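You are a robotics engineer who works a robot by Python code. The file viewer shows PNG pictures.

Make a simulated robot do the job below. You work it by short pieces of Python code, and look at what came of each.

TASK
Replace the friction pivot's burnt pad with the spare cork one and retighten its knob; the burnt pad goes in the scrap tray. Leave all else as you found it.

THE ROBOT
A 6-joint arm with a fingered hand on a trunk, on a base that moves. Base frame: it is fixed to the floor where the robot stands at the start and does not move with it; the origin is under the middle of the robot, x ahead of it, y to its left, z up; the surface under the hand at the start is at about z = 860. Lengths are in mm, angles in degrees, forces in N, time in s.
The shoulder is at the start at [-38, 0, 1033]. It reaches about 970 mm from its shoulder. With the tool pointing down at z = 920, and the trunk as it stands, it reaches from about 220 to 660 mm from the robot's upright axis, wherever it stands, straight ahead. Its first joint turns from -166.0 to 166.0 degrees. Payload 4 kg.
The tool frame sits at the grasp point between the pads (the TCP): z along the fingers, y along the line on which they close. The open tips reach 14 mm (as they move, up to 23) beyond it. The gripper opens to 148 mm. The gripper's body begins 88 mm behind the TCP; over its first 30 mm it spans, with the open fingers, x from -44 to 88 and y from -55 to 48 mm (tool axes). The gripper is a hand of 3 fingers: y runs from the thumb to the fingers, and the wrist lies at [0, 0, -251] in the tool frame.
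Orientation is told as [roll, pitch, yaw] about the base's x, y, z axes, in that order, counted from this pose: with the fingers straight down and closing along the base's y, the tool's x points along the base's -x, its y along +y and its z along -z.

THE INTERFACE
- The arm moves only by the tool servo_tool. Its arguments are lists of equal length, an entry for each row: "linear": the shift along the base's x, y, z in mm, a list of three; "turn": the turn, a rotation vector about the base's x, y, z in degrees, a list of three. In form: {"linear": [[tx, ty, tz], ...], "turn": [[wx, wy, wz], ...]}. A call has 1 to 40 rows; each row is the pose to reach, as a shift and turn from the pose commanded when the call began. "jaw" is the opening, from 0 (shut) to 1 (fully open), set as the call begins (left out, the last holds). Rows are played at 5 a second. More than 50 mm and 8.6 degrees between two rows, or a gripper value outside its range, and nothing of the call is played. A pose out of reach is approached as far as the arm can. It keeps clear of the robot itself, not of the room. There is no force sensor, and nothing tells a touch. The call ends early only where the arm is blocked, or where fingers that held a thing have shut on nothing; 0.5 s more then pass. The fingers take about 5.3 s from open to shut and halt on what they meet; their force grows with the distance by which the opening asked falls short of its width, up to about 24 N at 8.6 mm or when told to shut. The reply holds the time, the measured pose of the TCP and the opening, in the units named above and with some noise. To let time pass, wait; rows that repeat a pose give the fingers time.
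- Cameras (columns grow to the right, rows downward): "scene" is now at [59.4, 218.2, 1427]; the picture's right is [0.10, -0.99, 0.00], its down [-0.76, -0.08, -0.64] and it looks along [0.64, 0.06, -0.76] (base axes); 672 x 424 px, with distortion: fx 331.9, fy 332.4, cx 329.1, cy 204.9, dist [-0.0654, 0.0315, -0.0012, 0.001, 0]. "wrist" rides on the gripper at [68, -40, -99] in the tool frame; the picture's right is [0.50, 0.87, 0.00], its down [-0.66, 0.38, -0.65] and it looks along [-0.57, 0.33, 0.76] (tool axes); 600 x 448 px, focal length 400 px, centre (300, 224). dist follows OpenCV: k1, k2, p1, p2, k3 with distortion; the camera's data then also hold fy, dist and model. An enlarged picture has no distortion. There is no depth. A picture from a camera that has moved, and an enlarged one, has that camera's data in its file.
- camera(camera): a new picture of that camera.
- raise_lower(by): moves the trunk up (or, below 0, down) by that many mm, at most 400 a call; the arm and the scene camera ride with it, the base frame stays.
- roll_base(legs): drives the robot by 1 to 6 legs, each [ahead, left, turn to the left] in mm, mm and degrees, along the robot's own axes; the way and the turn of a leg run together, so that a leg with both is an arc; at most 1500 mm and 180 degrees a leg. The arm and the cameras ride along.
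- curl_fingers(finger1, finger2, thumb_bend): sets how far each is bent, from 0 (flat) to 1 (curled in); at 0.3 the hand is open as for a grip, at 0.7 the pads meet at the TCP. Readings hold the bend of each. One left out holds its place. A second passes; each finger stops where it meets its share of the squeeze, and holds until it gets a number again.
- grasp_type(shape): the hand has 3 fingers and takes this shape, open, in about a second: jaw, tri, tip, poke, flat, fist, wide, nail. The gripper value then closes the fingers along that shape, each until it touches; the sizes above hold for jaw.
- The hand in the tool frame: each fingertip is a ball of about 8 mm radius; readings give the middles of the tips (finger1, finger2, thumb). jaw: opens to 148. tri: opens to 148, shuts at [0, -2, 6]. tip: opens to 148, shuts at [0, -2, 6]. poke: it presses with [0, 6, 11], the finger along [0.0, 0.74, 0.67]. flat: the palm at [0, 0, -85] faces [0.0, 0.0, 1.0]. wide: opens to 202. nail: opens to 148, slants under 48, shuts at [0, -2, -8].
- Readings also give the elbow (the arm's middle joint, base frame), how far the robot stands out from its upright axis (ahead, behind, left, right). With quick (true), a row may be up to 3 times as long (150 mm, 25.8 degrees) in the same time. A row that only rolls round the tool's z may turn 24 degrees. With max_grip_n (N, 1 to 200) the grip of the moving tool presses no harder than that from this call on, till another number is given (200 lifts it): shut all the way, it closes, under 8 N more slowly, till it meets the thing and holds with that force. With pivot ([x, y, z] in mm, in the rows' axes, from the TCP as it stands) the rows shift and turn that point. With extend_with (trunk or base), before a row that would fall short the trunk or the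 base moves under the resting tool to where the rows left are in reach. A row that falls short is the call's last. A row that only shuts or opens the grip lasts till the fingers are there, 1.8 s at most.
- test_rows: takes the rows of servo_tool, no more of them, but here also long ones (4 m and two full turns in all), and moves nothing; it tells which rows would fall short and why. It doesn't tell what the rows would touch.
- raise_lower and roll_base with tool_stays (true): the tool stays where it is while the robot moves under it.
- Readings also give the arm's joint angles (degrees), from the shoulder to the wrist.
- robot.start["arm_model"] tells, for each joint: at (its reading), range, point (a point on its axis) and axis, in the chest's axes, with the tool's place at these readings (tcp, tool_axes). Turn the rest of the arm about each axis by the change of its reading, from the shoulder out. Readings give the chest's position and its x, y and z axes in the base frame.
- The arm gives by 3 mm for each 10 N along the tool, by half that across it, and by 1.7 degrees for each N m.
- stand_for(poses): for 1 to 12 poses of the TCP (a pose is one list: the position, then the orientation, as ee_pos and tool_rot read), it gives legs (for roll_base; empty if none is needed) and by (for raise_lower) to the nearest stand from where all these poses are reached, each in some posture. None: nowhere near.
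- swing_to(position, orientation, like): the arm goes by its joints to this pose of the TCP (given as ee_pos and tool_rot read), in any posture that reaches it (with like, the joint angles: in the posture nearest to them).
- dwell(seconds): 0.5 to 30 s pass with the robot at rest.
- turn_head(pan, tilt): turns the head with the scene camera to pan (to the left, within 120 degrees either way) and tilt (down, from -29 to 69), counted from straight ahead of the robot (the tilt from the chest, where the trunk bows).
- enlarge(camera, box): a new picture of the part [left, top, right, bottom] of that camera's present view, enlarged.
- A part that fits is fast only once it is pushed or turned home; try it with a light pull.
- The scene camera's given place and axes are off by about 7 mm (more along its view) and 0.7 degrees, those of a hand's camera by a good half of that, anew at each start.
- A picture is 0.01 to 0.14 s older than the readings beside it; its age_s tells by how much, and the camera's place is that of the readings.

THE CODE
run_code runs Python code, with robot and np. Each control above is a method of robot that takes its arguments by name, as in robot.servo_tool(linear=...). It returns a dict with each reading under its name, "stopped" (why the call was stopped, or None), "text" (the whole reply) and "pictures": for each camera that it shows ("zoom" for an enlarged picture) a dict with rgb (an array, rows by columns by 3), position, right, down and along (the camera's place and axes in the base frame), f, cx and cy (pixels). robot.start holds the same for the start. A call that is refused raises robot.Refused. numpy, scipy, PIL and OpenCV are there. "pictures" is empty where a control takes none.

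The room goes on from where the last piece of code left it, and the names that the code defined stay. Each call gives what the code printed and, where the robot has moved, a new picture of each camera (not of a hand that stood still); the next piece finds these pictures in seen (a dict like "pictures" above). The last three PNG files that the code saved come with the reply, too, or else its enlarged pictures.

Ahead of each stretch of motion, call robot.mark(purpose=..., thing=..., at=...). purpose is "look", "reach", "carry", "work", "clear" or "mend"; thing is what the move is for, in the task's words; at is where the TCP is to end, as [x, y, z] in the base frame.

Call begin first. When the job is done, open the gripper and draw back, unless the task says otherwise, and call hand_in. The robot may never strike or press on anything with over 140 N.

Request:
begin()

```text
The code runs in /workdir/runs/start0.
t: 0.0
ee_pos: [372.6, 333.2, 1189.6]
tool_rot: [0.0, 0.0, -0.1]
gripper_width: 147.9
shape: jaw
bend: [0.3, 0.3, 0.3]
fingertips: [[71.0, 41.0, 6.2], [-71.3, 41.3, 5.8], [-0.2, -81.8, 5.5]]
joint angles: [-45.3, 16.7, 0.0, 58.0, -7.6, 97.8, -46.2]
elbow: [124.6, 102.6, 1354.3]
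trunk travel left (down, up): [-183.0, 134.0]
robot x, y, heading: [0.1, 0.2, 0.1]
stands out: [455.0, 312.0, 387.0, 260.0]
chest position: [-67.0, -0.3, 1037.9]
chest axes: [[0.9828, 0.0, -0.1847], [0.0, 1.0, 0.0], [0.1847, 0.0, 0.9828]]
head pan, tilt: [5.7, 49.9]
at 0 s; pictures: scene, wrist
```

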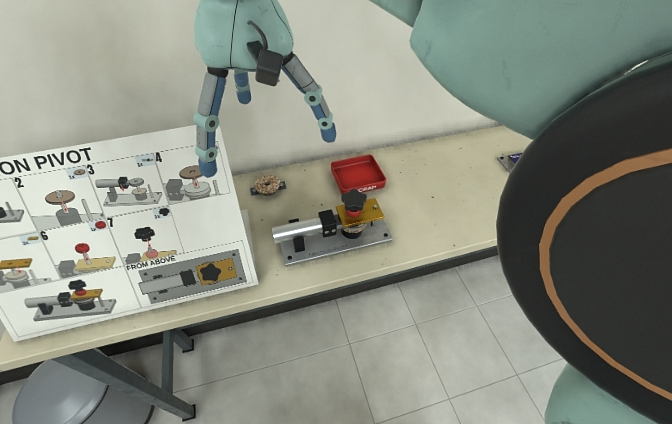

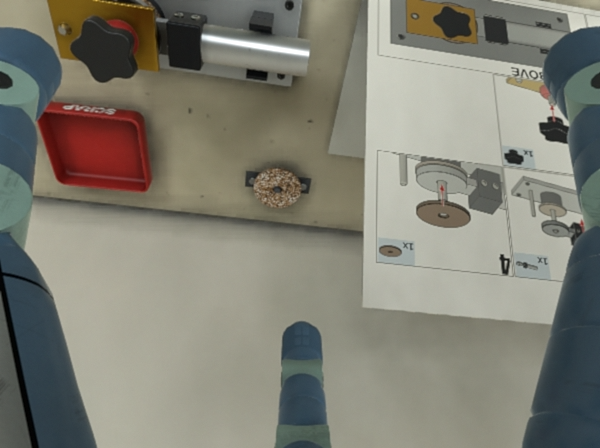

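```python
from PIL import Image
import json
print({k:v for k,v in robot.start.items() if k not in('pictures',)})
def Z(cam,box,name):
    r=robot.enlarge(camera=cam,box=box)
    p=r['pictures']['zoom']
    Image.fromarray(p['rgb']).save(name+'.png')
    return p
z1=Z('scene',[0,120,270,350],'a')
z2=Z('scene',[260,170,410,280],'b')
z3=Z('wrist',[30,0,330,220],'c')
for k,v in z2.items(): 
    print(k, v if k!='rgb' else v.shape)
```

```text
{'stopped': None, 'text': 't: 0.0\nee_pos: [372.6, 333.2, 1189.6]\ntool_rot: [0.0, 0.0, -0.1]\ngripper_width: 147.9\nshape: jaw\nbend: [0.3, 0.3, 0.3]\nfingertips: [[71.0, 41.0, 6.2], [-71.3, 41.3, 5.8], [-0.2, -81.8, 5.5]]\njoint angles: [-45.3, 16.7, 0.0, 58.0, -7.6, 97.8, -46.2]\nelbow: [124.6, 102.6, 1354.3]\ntrunk travel left (down, up): [-183.0, 134.0]\nrobot x, y, heading: [0.1, 0.2, 0.1]\nstands out: [455.0, 312.0, 387.0, 260.0]\nchest position: [-67.0, -0.3, 1037.9]\nchest axes: [[0.9828, 0.0, -0.1847], [0.0, 1.0, 0.0], [0.1847, 0.0, 0.9828]]\nhead pan, tilt: [5.7, 49.9]', 't': 0.0, 'ee_pos': [372.6, 333.2, 1189.6], 'tool_rot': [0.0, 0.0, -0.1], 'gripper_width': 147.9, 'shape': 'jaw', 'bend': [0.3, 0.3, 0.3], 'fingertips': [[71.0, 41.0, 6.2], [-71.3, 41.3, 5.8], [-0.2, -81.8, 5.5]], 'joint angles': [-45.3, 16.7, 0.0, 58.0, -7.6, 97.8, -46.2], 'elbow': [124.6, 102.6, 1354.3], 'trunk travel left (down, up)': [-183.0, 134.0], 'robot x, y, heading': [0.1, 0.2, 0.1], 'stands out': [455.0, 312.0, 387.0, 260.0], 'chest position': [-67.0, -0.3, 1037.9], 'chest axes': [[0.9828, 0.0, -0.1847], [0.0, 1.0, 0.0], [0.1847, 0.0, 0.9828]], 'head pan, tilt': [5.7, 49.9], 'arm_model': {'at': [-45.34, 16.65, 0.0, 57.97, -7.62, 97.78, -46.19], 'range': [[-164.0, 164.0], [-84.0, 118.0], [0.0, 0.0], [2.0, 147.0], [-164.0, 164.0], [-115.0, 115.0], [-172.0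, 172.0]], 'point': [[30.0, 0.0, -167.5], [30.0, 0.0, 0.0], [52.6, 22.9, 107.6], [131.0, 102.2, 347.8], [198.9, 170.9, 413.8], [358.2, 332.1, 476.1], [371.1, 332.1, 407.3]], 'axis': [[0.0, 0.0, -1.0], [-0.7113, 0.7029, 0.0], [0.0, 0.0, 0.0], [-0.7113, 0.7029, 0.0], [0.6777, 0.6858, 0.2652], [-0.6803, 0.7217, -0.1279], [0.1849, 0.0001, -0.9828]], 'slides': [False, False, False, False, False, False, False], 'tcp': [404.5, 332.1, 229.8], 'tool_axes': [[-0.9828, 0.0002, -0.1849], [0.0001, 1.0, 0.0001], [0.1849, 0.0001, -0.9828]]}}
position [  59.4  218.2 1427. ]
right [ 0.0996 -0.995   0.    ]
down [-0.7609 -0.0762 -0.6443]
along [ 0.6411  0.0642 -0.7647]
f 1268.2
cx 313.3
cy 133.5
age_s 0.021
rgb (422, 672, 3)
at 0 s; pictures: a.png, b.png, c.png
```

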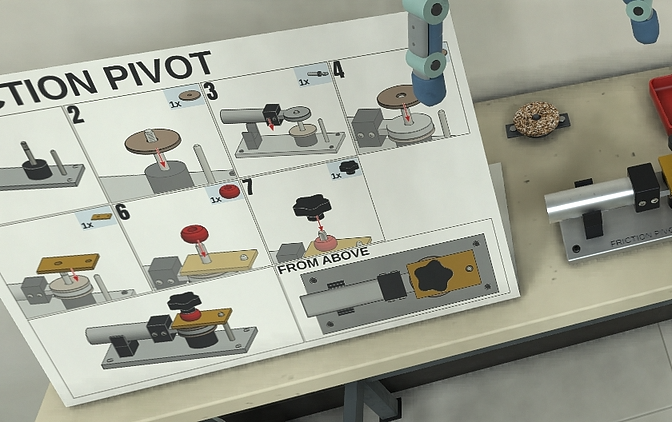

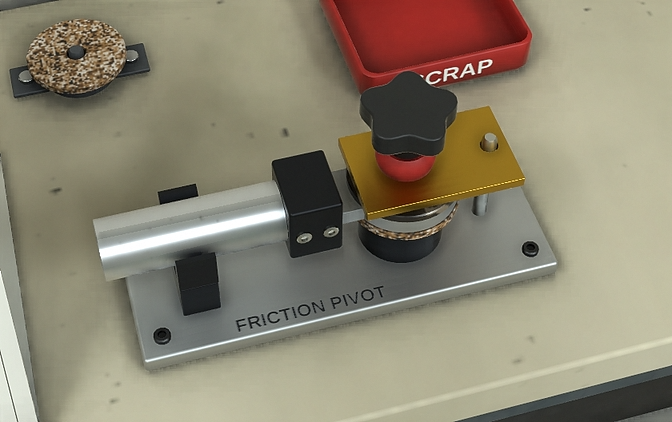

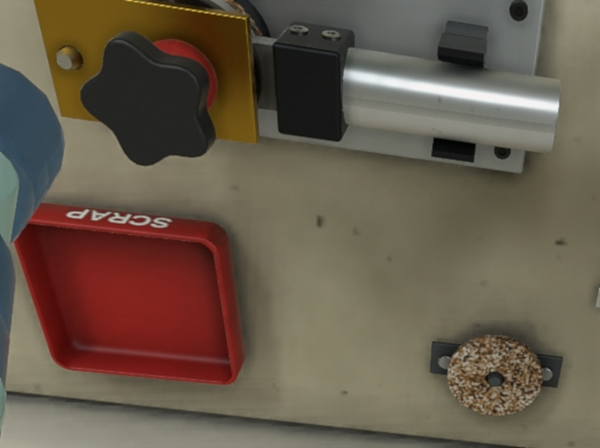

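```python
z1=Z('scene',[0,140,120,240],'a')
z2=Z('scene',[90,130,220,230],'b')
z3=Z('scene',[325,180,395,250],'c')
```

```text
at 0 s; pictures: a.png, b.png, c.png
```

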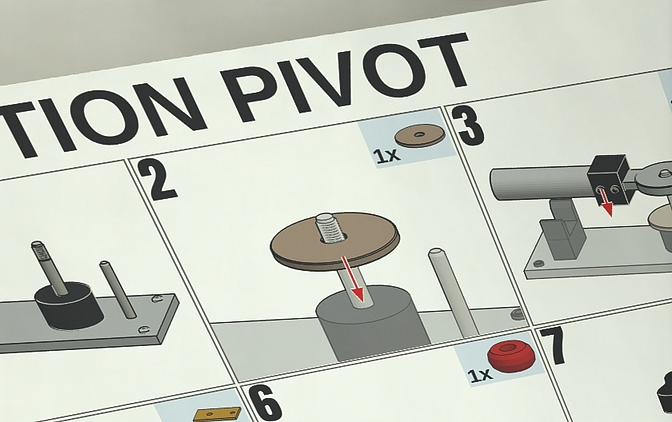

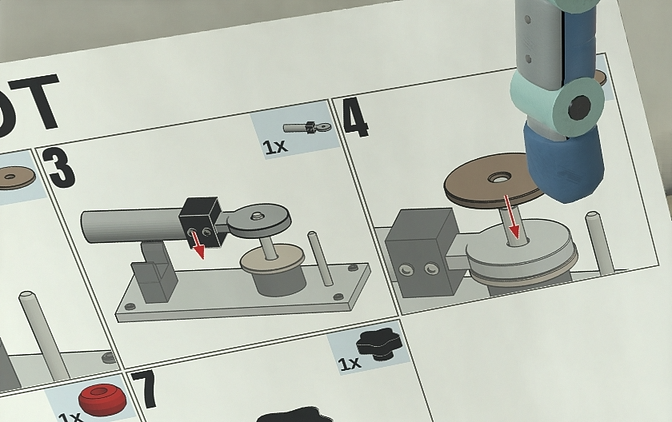

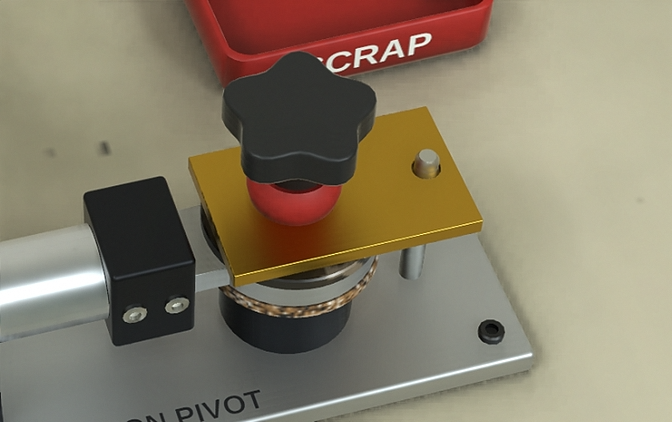

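```python
z1=Z('scene',[0,200,130,340],'a')
z2=Z('wrist',[370,0,600,300],'b')
z3=Z('scene',[240,160,300,205],'c')
```

```text
at 0 s; pictures: a.png, b.png, c.png
```

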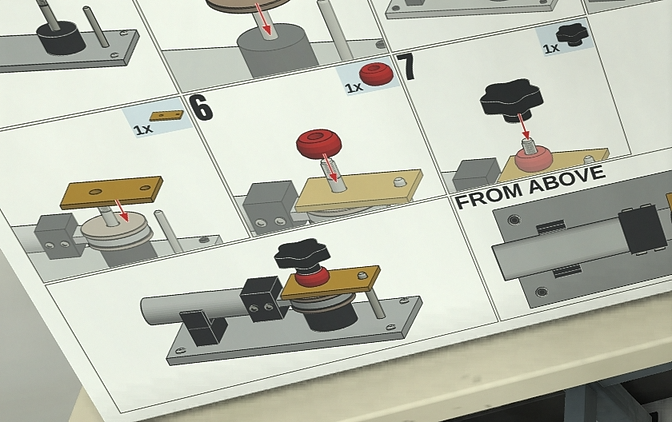

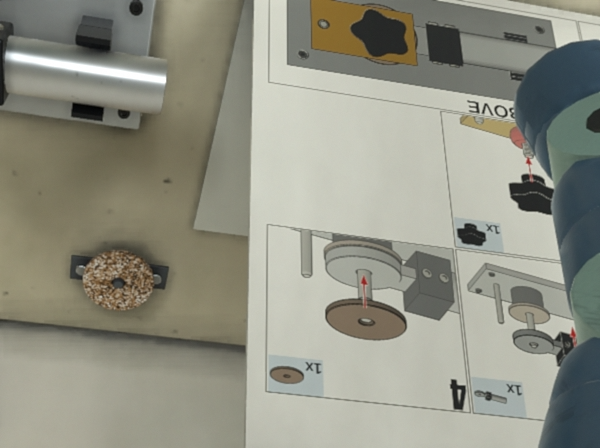

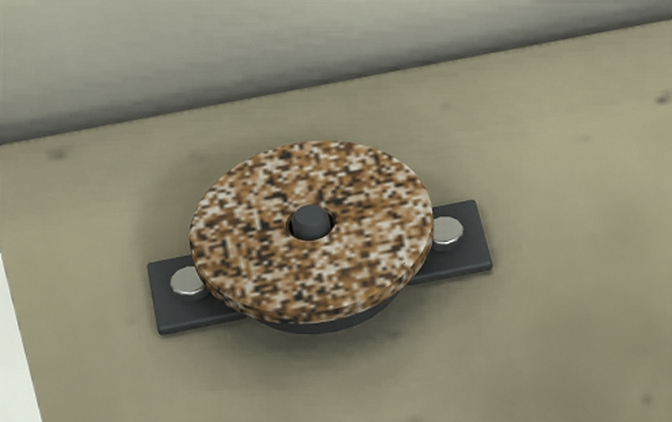

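```python
import cv2
def ray(p,u,v):
    if p.get('dist') is not None:
        K=np.array([[p['f'],0,p['cx']],[0,p.get('fy',p['f']),p['cy']],[0,0,1]])
        x,y=cv2.undistortPoints(np.array([[[u,v]]],float),K,np.array(p['dist'],float))[0,0]
    else:
        x=(u-p['cx'])/p['f'];y=(v-p['cy'])/p.get('fy',p['f'])
    d=np.array(p['along'])+x*np.array(p['right'])+y*np.array(p['down'])
    return np.array(p['position'],float),d/np.linalg.norm(d)
def atz(p,u,v,z):
    o,d=ray(p,u,v);return o+d*(z-o[2])/d[2]
def tri(*obs):
    A=np.zeros((3,3));b=np.zeros(3);rs=[]
    for p,u,v in obs:
        o,d=ray(p,u,v);M=np.eye(3)-np.outer(d,d);A+=M;b+=M@o;rs.append((o,M))
    x=np.linalg.solve(A,b)
    return x,[round(float(np.linalg.norm(M@(x-o))),1) for o,M in rs]
def proj(p,X):
    d=np.array(X,float)-np.array(p['position'])
    x=d@np.array(p['right']);y=d@np.array(p['down']);z=d@np.array(p['along'])
    return np.stack([p['cx']+p['f']*x/z,p['cy']+p.get('fy',p['f'])*y/z],-1)
np.set_printoptions(precision=1,suppress=True)
for c,p in robot.start['pictures'].items():
    print(c,{k:(v.tolist() if hasattr(v,'tolist') else v) for k,v in p.items() if k!='rgb'})
S1=Z('scene',[260,170,410,280],'a')
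W1=Z('wrist',[30,0,330,220],'b')
W2=Z('wrist',[40,0,190,110],'c')
for n,s,w in [('pin',(490,138),(65,60)),('sparepin',(76,51),(495,380)),('screwFL',(161,334),(518,10)),('blkscrew1',(304,238),(331,35)),('blkscrew2',(331,232),(299,30)),('plate BL top',(339,139),(257,141)),('plateFL top',(367,214),(249,17)),('plate BR',(490,106),(59,116))]:
    print(n,tri((S1,*s),(W1,*w)))
```

```text
scene {'position': [59.4, 218.2, 1427.0], 'right': [0.0996, -0.995, 0.0], 'down': [-0.7609, -0.0762, -0.6443], 'along': [0.6411, 0.0642, -0.7647], 'f': 331.9, 'cx': 329.1, 'cy': 204.9, 'fy': 332.4, 'dist': [-0.0654, 0.0315, -0.0012, 0.001, 0.0], 'model': 'radial', 'age_s': 0.021}
wrist {'position': [304.2, 293.1, 1287.9], 'right': [-0.499, 0.8666, -0.0011], 'down': [0.6554, 0.3783, 0.6538], 'along': [0.567, 0.3255, -0.7567], 'f': 400.5, 'cx': 300.0, 'cy': 224.0, 'age_s': 0.017}
pin (array([488.1, 168.3, 924.3]), [1.3, 1.3])
sparepin (array([593.6, 422.8, 852.3]), [1.5, 1.5])
screwFL (array([388.1, 329. , 867.2]), [0.1, 0.1])
blkscrew1 (array([431. , 259.7, 901.3]), [0.5, 0.5])
blkscrew2 (array([436.4, 246.6, 900.8]), [0.3, 0.3])
plate BL top (array([485.9, 247. , 915.8]), [0.4, 0.4])
plateFL top (array([435.8, 229. , 919.1]), [0.1, 0.1])
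plate BR (array([518. , 167.4, 916.2]), [1.8, 1.8])
at 0 s; pictures: a.png, b.png, c.png
```

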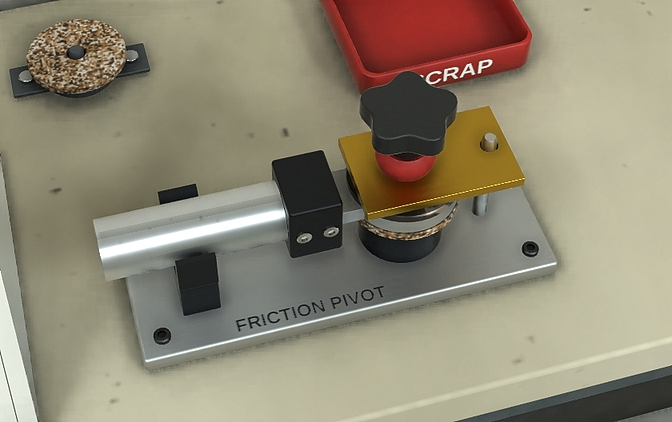

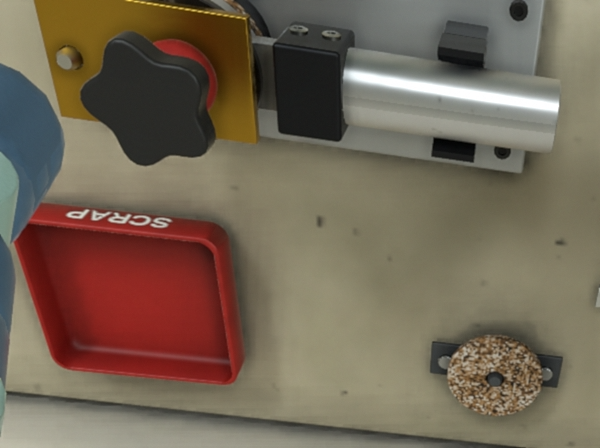

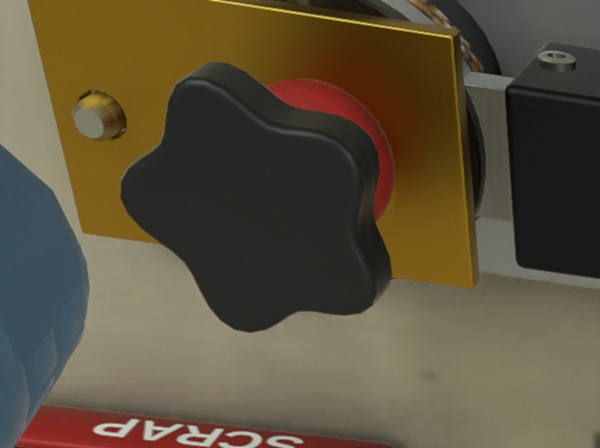

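```python
S0=robot.start['pictures']['scene'];W0=robot.start['pictures']['wrist']
print('sheet TR',tri((S0,219,124),(W0,363,307)))
print('sheet BR',atz(S0,258,284,860))
print('knob',tri((S1,409,107),(W2,245,205)))
for z in (860,870,880): print('spare',z,atz(S1,76,51,z),atz(W1,495,380,z))
for n,uv in [('tray1',(331,161)),('tray2',(371,153)),('tray3',(387,179)),('tray4',(341,191))]: print(n,atz(S0,*uv,880))
for n,uv in [('edge front',(262,306)),('edge front',(495,241)),('back',(240,173)),('back',(500,126)),('other',(510,160))]: print(n,atz(S0,*uv,860))
poses=[[470,215,950,0,0,0],[470,215,1050,0,0,0],[580,410,880,0,0,-60],[580,410,960,0,0,-60],[590,220,900,0,0,-60],[520,60,870,0,0,-60]]
print(robot.stand_for(poses=poses))
for p in poses:
    d=np.array(p[:3])-np.array(robot.start['ee_pos'])
    print(p,robot.test_rows(linear=[d.tolist()],turn=[[0,0,p[5]]])['text'])
```

```text
sheet TR (array([ 469.1,  434.6, 1118.9]), [4.4, 4.4])
sheet BR [329.  379.1 860. ]
knob (array([467.8, 211.5, 966.7]), [1.4, 1.4])
spare 860 [586.5 418.5 860. ] [588.4 422.  860. ]
spare 870 [577.2 415.  870. ] [581.8 419.  870. ]
spare 880 [567.9 411.4 880. ] [575.1 416.  880. ]
tray1 [656.8 273.4 880. ]
tray2 [696.  177.3 880. ]
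tray3 [609.  138.8 880. ]
tray4 [561.  241.7 880. ]
edge front [287.3 361.9 860. ]
edge front [471.5 -86.1 860. ]
back [614.3 492.8 860. ]
back [ 874.9 -189.4  860. ]
other [ 730.3 -181.2  860. ]
{'stopped': None, 'text': 'legs: [[150.0, 150.0, 0.0]]\nby: 0.0', 'legs': [[150.0, 150.0, 0.0]], 'by': 0.0, 'pictures': {}}
[470, 215, 950, 0, 0, 0] every row is in reach
fingertips at the last pose, as now bent (base frame): [[399.0, 255.0, 944.0], [541.0, 255.0, 944.0], [470.0, 132.0, 944.0]]
[470, 215, 1050, 0, 0, 0] every row is in reach
fingertips at the last pose, as now bent (base frame): [[399.0, 255.0, 1044.0], [541.0, 255.0, 1044.0], [470.0, 132.0, 1044.0]]
[580, 410, 880, 0, 0, -60] would fall short: row 1 (row 1: the arm is stretched; short by 58.0 mm and 10.0 degrees; no clear posture reaches the last pose from here; it does with the base 100.0 mm ahead and 0.0 to the left; it does with the tool turned by [29.0, -8.0, 0.0] degrees about the base axes; with extend_with the robot looks for a place from which the rows are in reach)
fingertips at the last pose, as now bent (base frame): [[580.0, 491.0, 874.0], [651.0, 368.0, 874.0], [509.0, 368.0, 874.0]]
[580, 410, 960, 0, 0, -60] would fall short: row 1 (row 1: the arm is stretched; short by 89.0 mm and 17.0 degrees; no clear posture reaches the last pose from here; it does with the base 71.0 mm ahead and 71.0 to the left; it does with the tool turned by [29.0, -8.0, 0.0] degrees about the base axes; with extend_with the robot looks for a place from which the rows are in reach)
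fingertips at the last pose, as now bent (base frame): [[580.0, 491.0, 954.0], [651.0, 368.0, 954.0], [509.0, 368.0, 954.0]]
[590, 220, 900, 0, 0, -60] every row is in reach
fingertips at the last pose, as now bent (base frame): [[590.0, 301.0, 894.0], [661.0, 178.0, 894.0], [519.0, 178.0, 894.0]]
[520, 60, 870, 0, 0, -60] every row is in reach
fingertips at the last pose, as now bent (base frame): [[520.0, 141.0, 864.0], [591.0, 18.0, 864.0], [449.0, 18.0, 864.0]]
at 0 s; pictures: scene, wrist
```

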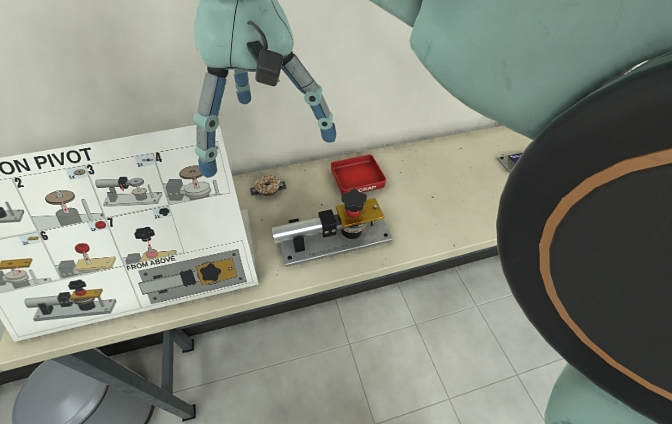

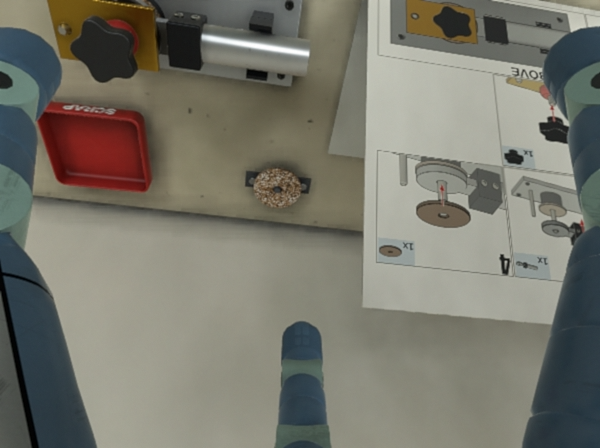

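```python
from scipy.spatial.transform import Rotation as Rot, Slerp
import pickle,time
def E(cam,box):
    r=robot.enlarge(camera=cam,box=[int(round(b)) for b in box]); return r['pictures']['zoom']
def save(p,name):
    Image.fromarray(p['rgb'] if isinstance(p,dict) else p).save(name+'.png')
def full(cam='wrist',n=3):
    # tile enlargements to one sharp picture
    W,H=600,448
    ts=[]
    xs=np.linspace(0,W,n+1);ys=np.linspace(0,H,n+1)
    for j in range(n):
        for i in range(n):
            ts.append(E(cam,[max(0,xs[i]-3),max(0,ys[j]-3),min(W,xs[i+1]+3),min(H,ys[j+1]+3)]))
    f=400.5*n;cx=300*n;cy=224*n
    return merge(ts,f,cx,cy,W*n,H*n)
def merge(ts,f,cx,cy,W,H):
    acc=np.zeros((H,W,3),np.float32);w=np.zeros((H,W),np.float32)
    for t in ts:
        s=f/t['f'];M=np.array([[s,0,cx-s*t['cx']],[0,s,cy-s*t['cy']]])
        im=cv2.warpAffine(t['rgb'].astype(np.float32),M,(W,H),flags=cv2.INTER_CUBIC,borderMode=cv2.BORDER_REPLICATE)
        m=cv2.warpAffine(np.ones(t['rgb'].shape[:2],np.float32),M,(W,H))>0.99
        acc+=im*m[...,None];w+=m
    p={k:np.mean([t[k] for t in ts],0) for k in('position','right','down','along')}
    p.update(f=f,cx=cx,cy=cy,rgb=np.clip(acc/np.maximum(w,1)[...,None],0,255).astype(np.uint8))
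    return p
def sfull(box,nx=3,ny=3):
    xs=np.linspace(box[0],box[2],nx+1);ys=np.linspace(box[1],box[3],ny+1)
    ts=[E('scene',[xs[i]-4,ys[j]-4,xs[i+1]+4,ys[j+1]+4]) for j in range(ny) for i in range(nx)]
    f=float(np.mean([t['f'] for t in ts]))
    x0=min(-t['cx']/t['f'] for t in ts);x1=max((t['rgb'].shape[1]-t['cx'])/t['f'] for t in ts)
    y0=min(-t['cy']/t['f'] for t in ts);y1=max((t['rgb'].shape[0]-t['cy'])/t['f'] for t in ts)
    return merge(ts,f,-x0*f,-y0*f,int((x1-x0)*f),int((y1-y0)*f))
t0=time.time()
V={}
V['s0']=sfull([245,150,405,275],2,2)
V['w0']=full('wrist',3)
print(time.time()-t0)
r=robot.camera(camera='wrist');print(r['text'])
robot.mark(purpose='reach',thing="friction pivot's knob",at=[462,383,1190])
r=robot.roll_base(legs=[[95,50,0]]);print(r['text'])
save(V['s0'],'a');save(V['w0'],'b')
```

```text
11.732202768325806
taken
t: 1.5
ee_pos: [463.7, 382.1, 1189.6]
tool_rot: [0.0, 0.0, 0.0]
gripper_width: 147.9
shape: jaw
bend: [0.3, 0.3, 0.3]
fingertips: [[71.0, 41.0, 6.2], [-71.3, 41.3, 5.8], [-0.2, -81.8, 5.5]]
joint angles: [-45.3, 16.7, 0.0, 58.0, -7.6, 97.8, -46.2]
elbow: [213.5, 150.3, 1356.6]
trunk travel left (down, up): [-183.0, 134.0]
robot x, y, heading: [91.0, 49.1, 0.2]
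stands out: [456.0, 311.0, 387.0, 260.0]
chest position: [22.6, 49.0, 1038.3]
chest axes: [[0.9827, 0.0022, -0.1851], [-0.0023, 1.0, -0.0003], [0.1851, 0.0007, 0.9827]]
head pan, tilt: [5.7, 49.9]
at 1 s; pictures: scene, wrist, a.png, b.png
```

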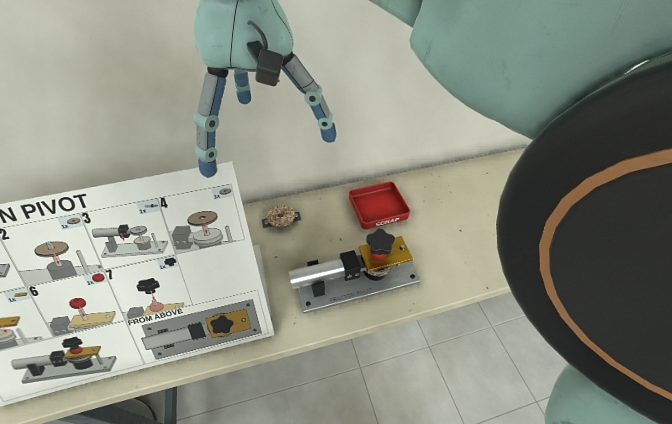

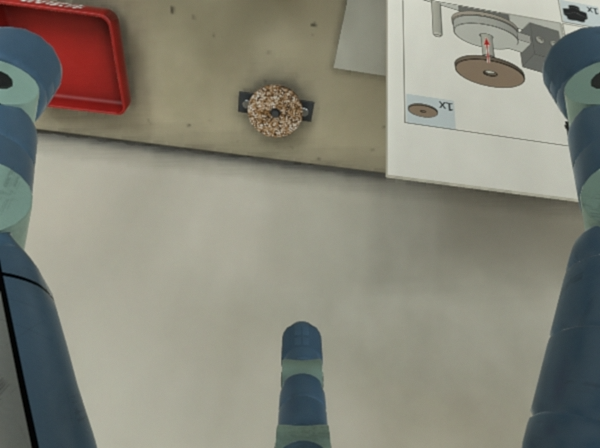

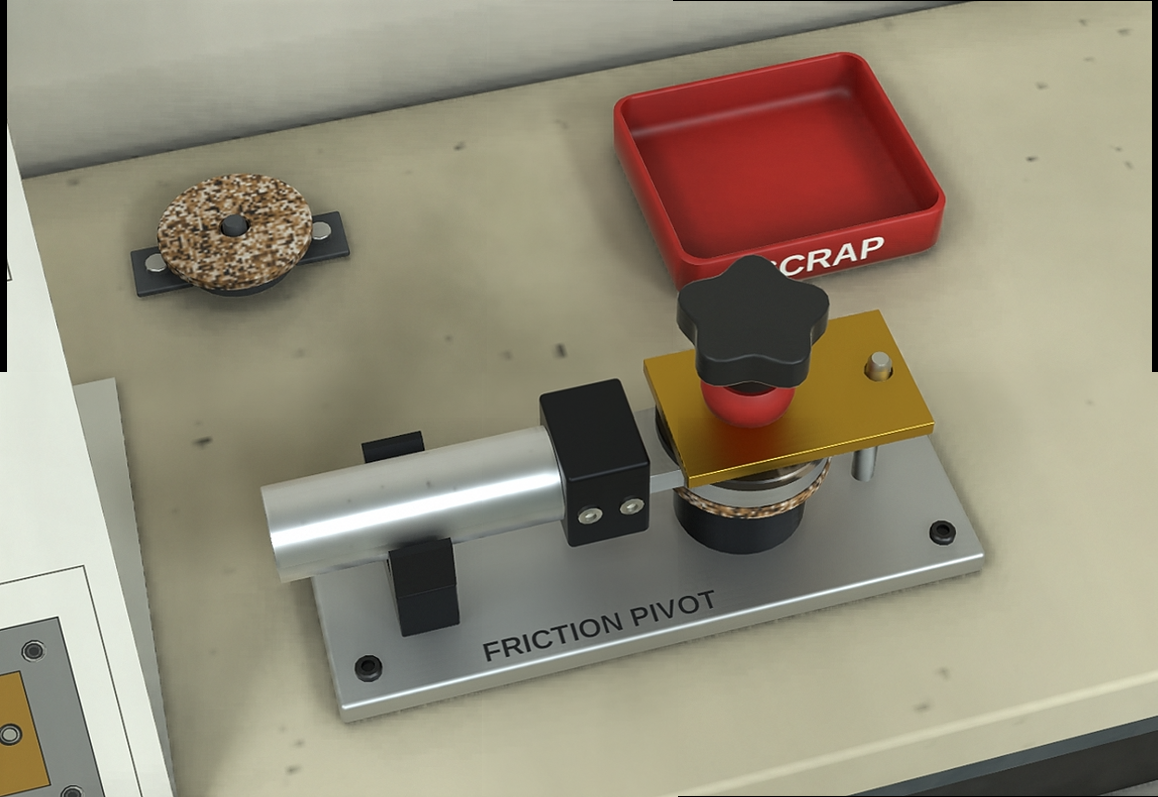

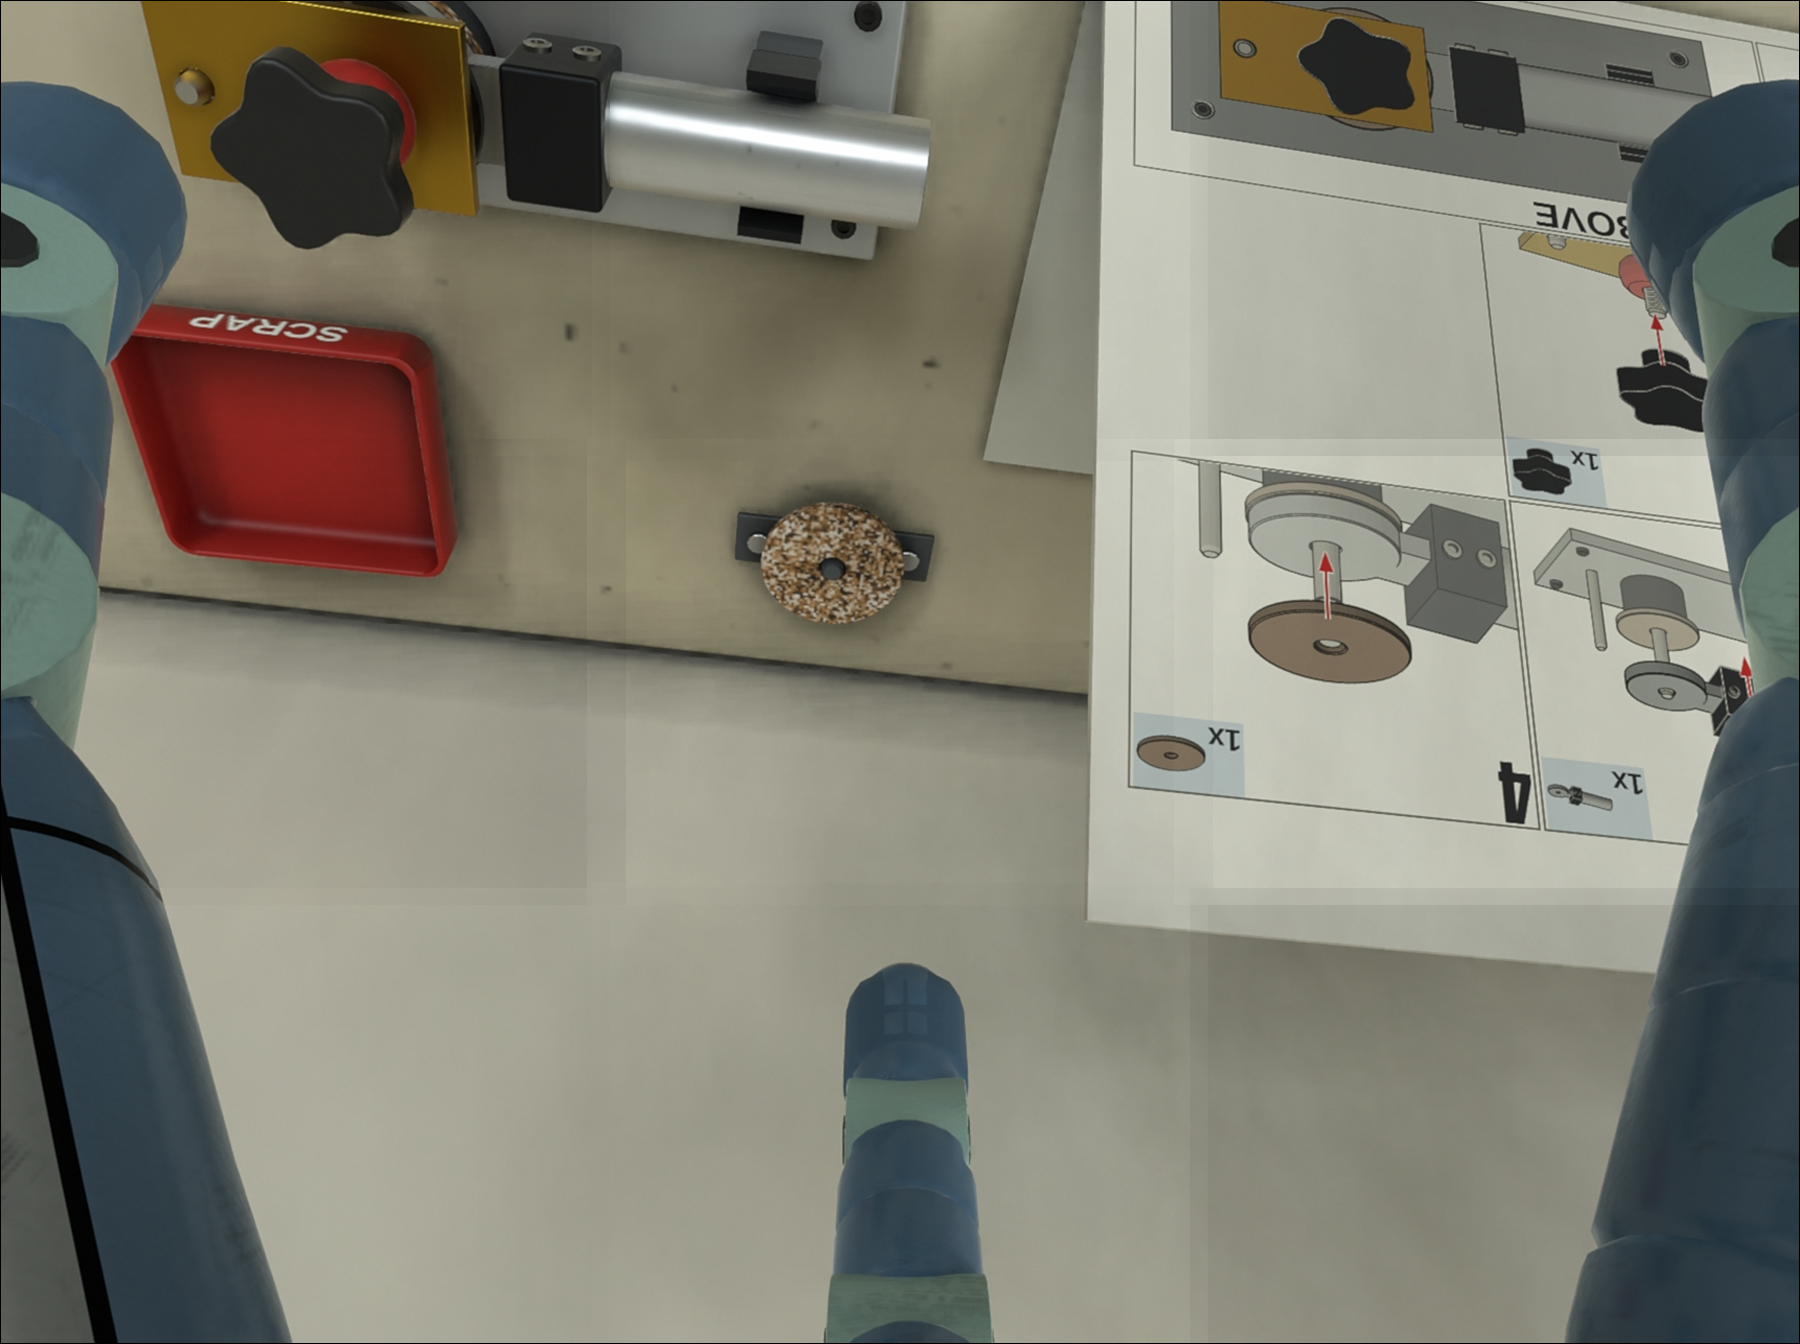

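```python
V['s1']=sfull([255,175,430,320],2,2)
V['w1']=full('wrist',3)
R0=np.diag([-1.,1,-1])
class C: pass
C.p=np.array(r['ee_pos'],float);C.yaw=float(r['tool_rot'][2]);C.last=r
def brief(r):
    print('t',r['t'],'pos',r['ee_pos'],'rot',r['tool_rot'],'w',r['gripper_width'],'tips',r['fingertips'],'j',r['joint angles'],'stop',r['stopped'])
def rows(P,Y,quiet=False,**kw):
    P=np.array(P,float);Y=np.array(Y,float)
    r=robot.servo_tool(linear=(P-C.p).tolist(),turn=[[0,0,float(y-C.yaw)] for y in Y],**kw)
    C.p=P[-1].copy();C.yaw=float(Y[-1]);C.last=r
    if r['stopped']: print(r['text'])
    if not quiet: brief(r)
    return r
def path(wps,v=35,w=8.0,nmin=2):
    # wps: list of (x,y,z,yaw); eased rows along the polyline
    pts=np.array([[*C.p,C.yaw]]+[list(a) for a in wps],float)
    seg=np.diff(pts,axis=0)
    L=np.maximum(np.linalg.norm(seg[:,:3],axis=1)/v,np.abs(seg[:,3])/w)+1e-9
    s=np.r_[0,np.cumsum(L)]
    n=max(nmin,int(np.ceil(s[-1]))+1)
    sp=np.ones(n);sp[0]=.5;sp[-1]=.5
    u=np.cumsum(sp)/sp.sum()*s[-1]
    Q=np.stack([np.interp(u,s,pts[:,k]) for k in range(4)],1)
    return Q[:,:3],Q[:,3]
def go(*wps,v=35,w=8.0,nmin=2,**kw):
    P,Y=path(wps,v,w,nmin)
    for i in range(0,len(P),40):
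        r=rows(P[i:i+40],Y[i:i+40],**kw)
        if r['stopped']: break
    return r
robot.mark(purpose='reach',thing="friction pivot's knob",at=[468,211,960])
r=go((464,255,1095,-75),jaw=0.68)
V['w2']=full('wrist',3);V['w2']['r']=r
save(V['s1'],'a');save(V['w2'],'b')
```

```text
t 4.1 pos [462.0, 255.2, 1095.0] rot [0.0, 0.2, -74.8] w 99.8 tips [[51.4, 29.4, 6.0], [-51.1, 28.9, 6.6], [0.6, -58.9, 6.5]] j [-30.6, 2.4, 0.0, 92.1, -5.4, 76.3, 16.4] stop None
at 4 s; pictures: scene, wrist, a.png, b.png
```

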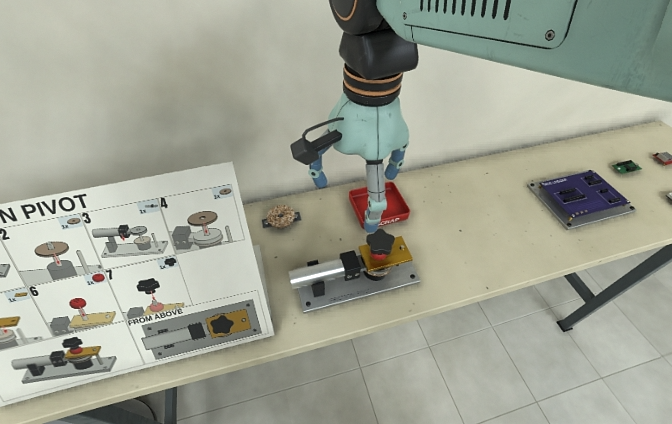

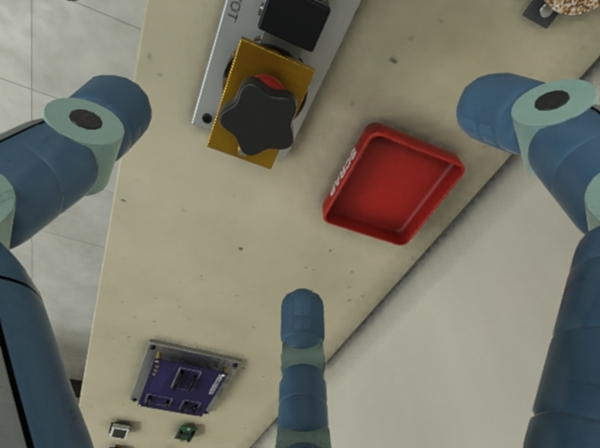

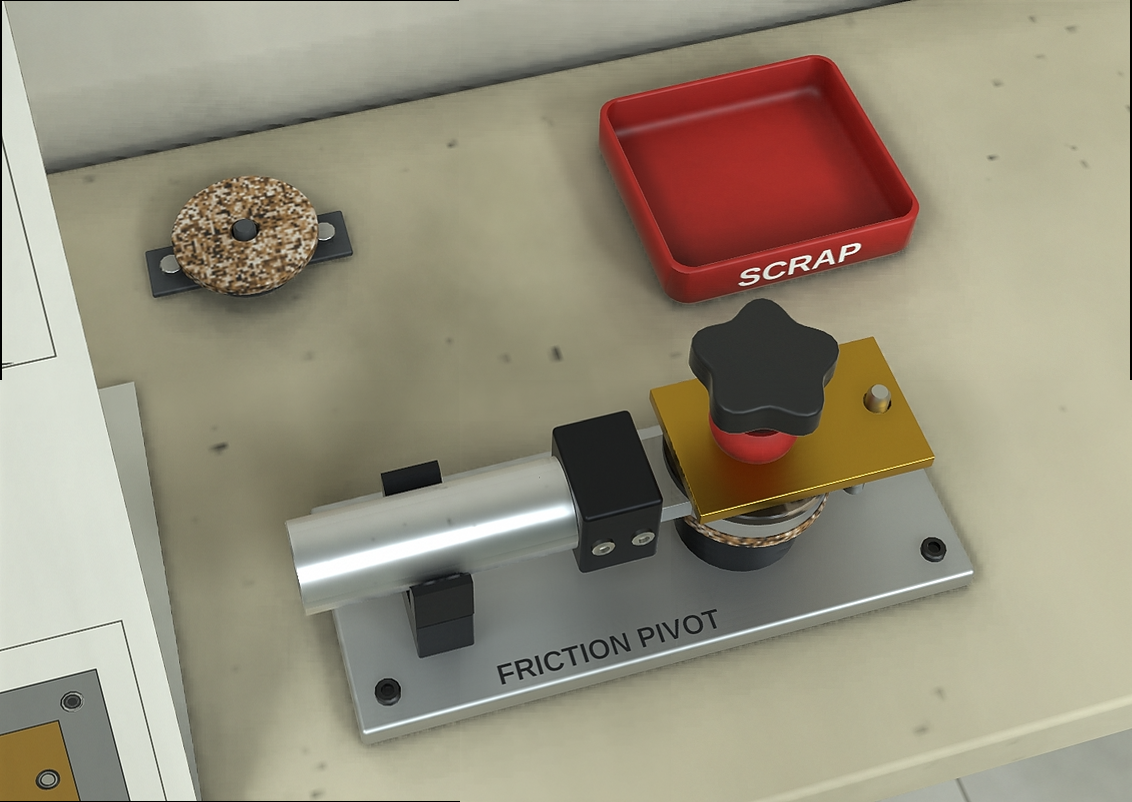

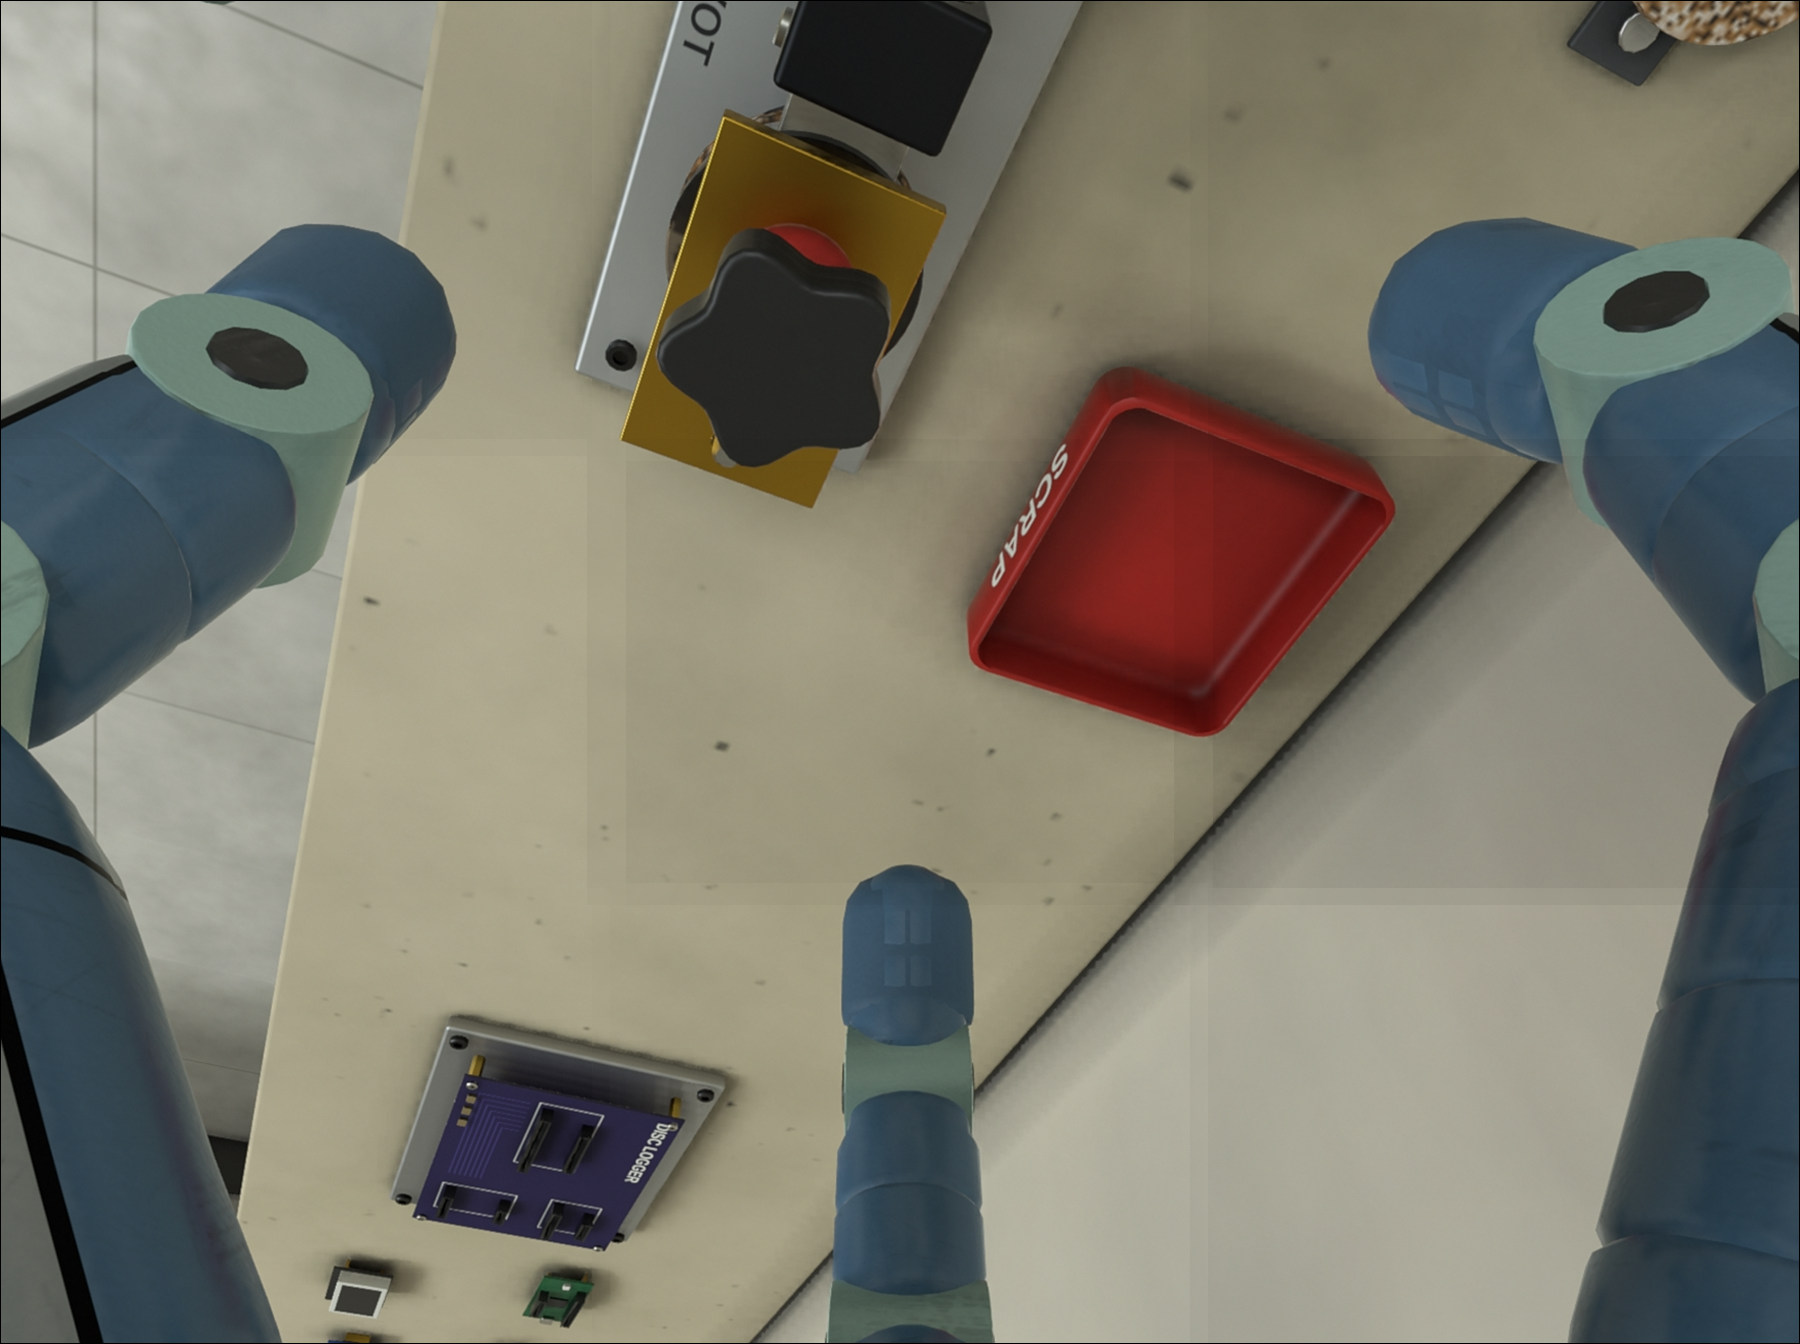

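```python
r=go((469,218,1040,-150))
V['w3']=full('wrist',3);V['w3']['r']=r
r=go((469,211,1005,-215))
V['w4']=full('wrist',3);V['w4']['r']=r
save(V['w3'],'a');save(V['w4'],'b');save(V['w1'],'c')
for k in V: print(k,V[k]['position'],[np.round(V[k][a],4).tolist() for a in('right','along')])
```

```text
t 6.8 pos [466.8, 217.0, 1039.0] rot [0.0, 0.1, -149.9] w 99.8 tips [[51.4, 29.4, 6.0], [-51.1, 28.9, 6.6], [0.6, -58.9, 6.5]] j [-24.9, 2.2, 0.0, 101.1, -4.8, 67.0, 86.5] stop None
t 9.2 pos [468.3, 211.8, 1005.5] rot [-0.1, -0.2, 145.1] w 99.8 tips [[51.4, 29.4, 6.0], [-51.1, 28.9, 6.6], [0.6, -58.9, 6.5]] j [-23.6, 3.7, 0.0, 105.1, -4.5, 61.6, 150.4] stop None
s0 [  59.4  218.2 1427. ] [[0.0996, -0.995, 0.0], [0.6411, 0.0642, -0.7647]]
w0 [ 304.2  293.1 1287.9] [[-0.499, 0.8666, -0.0011], [0.567, 0.3255, -0.7567]]
s1 [ 150.1  267.7 1426.8] [[0.1019, -0.9948, 0.0003], [0.6406, 0.0654, -0.7651]]
w1 [ 395.2  343.8 1289.1] [[-0.5023, 0.8646, -0.0015], [0.566, 0.3276, -0.7565]]
w2 [ 407.   311.6 1193.2] [[0.7057, 0.7086, 0.002], [0.4634, -0.4594, -0.7578]]
w3 [ 507.   287.2 1138.6] [[0.8668, -0.4985, 0.001], [-0.3248, -0.5663, -0.7575]]
w4 [ 547.4  205.9 1102.4] [[-0.0851, -0.9963, -0.0038], [-0.6546, 0.0588, -0.7537]]
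at 9 s; pictures: scene, wrist, a.png, b.png, c.png
```

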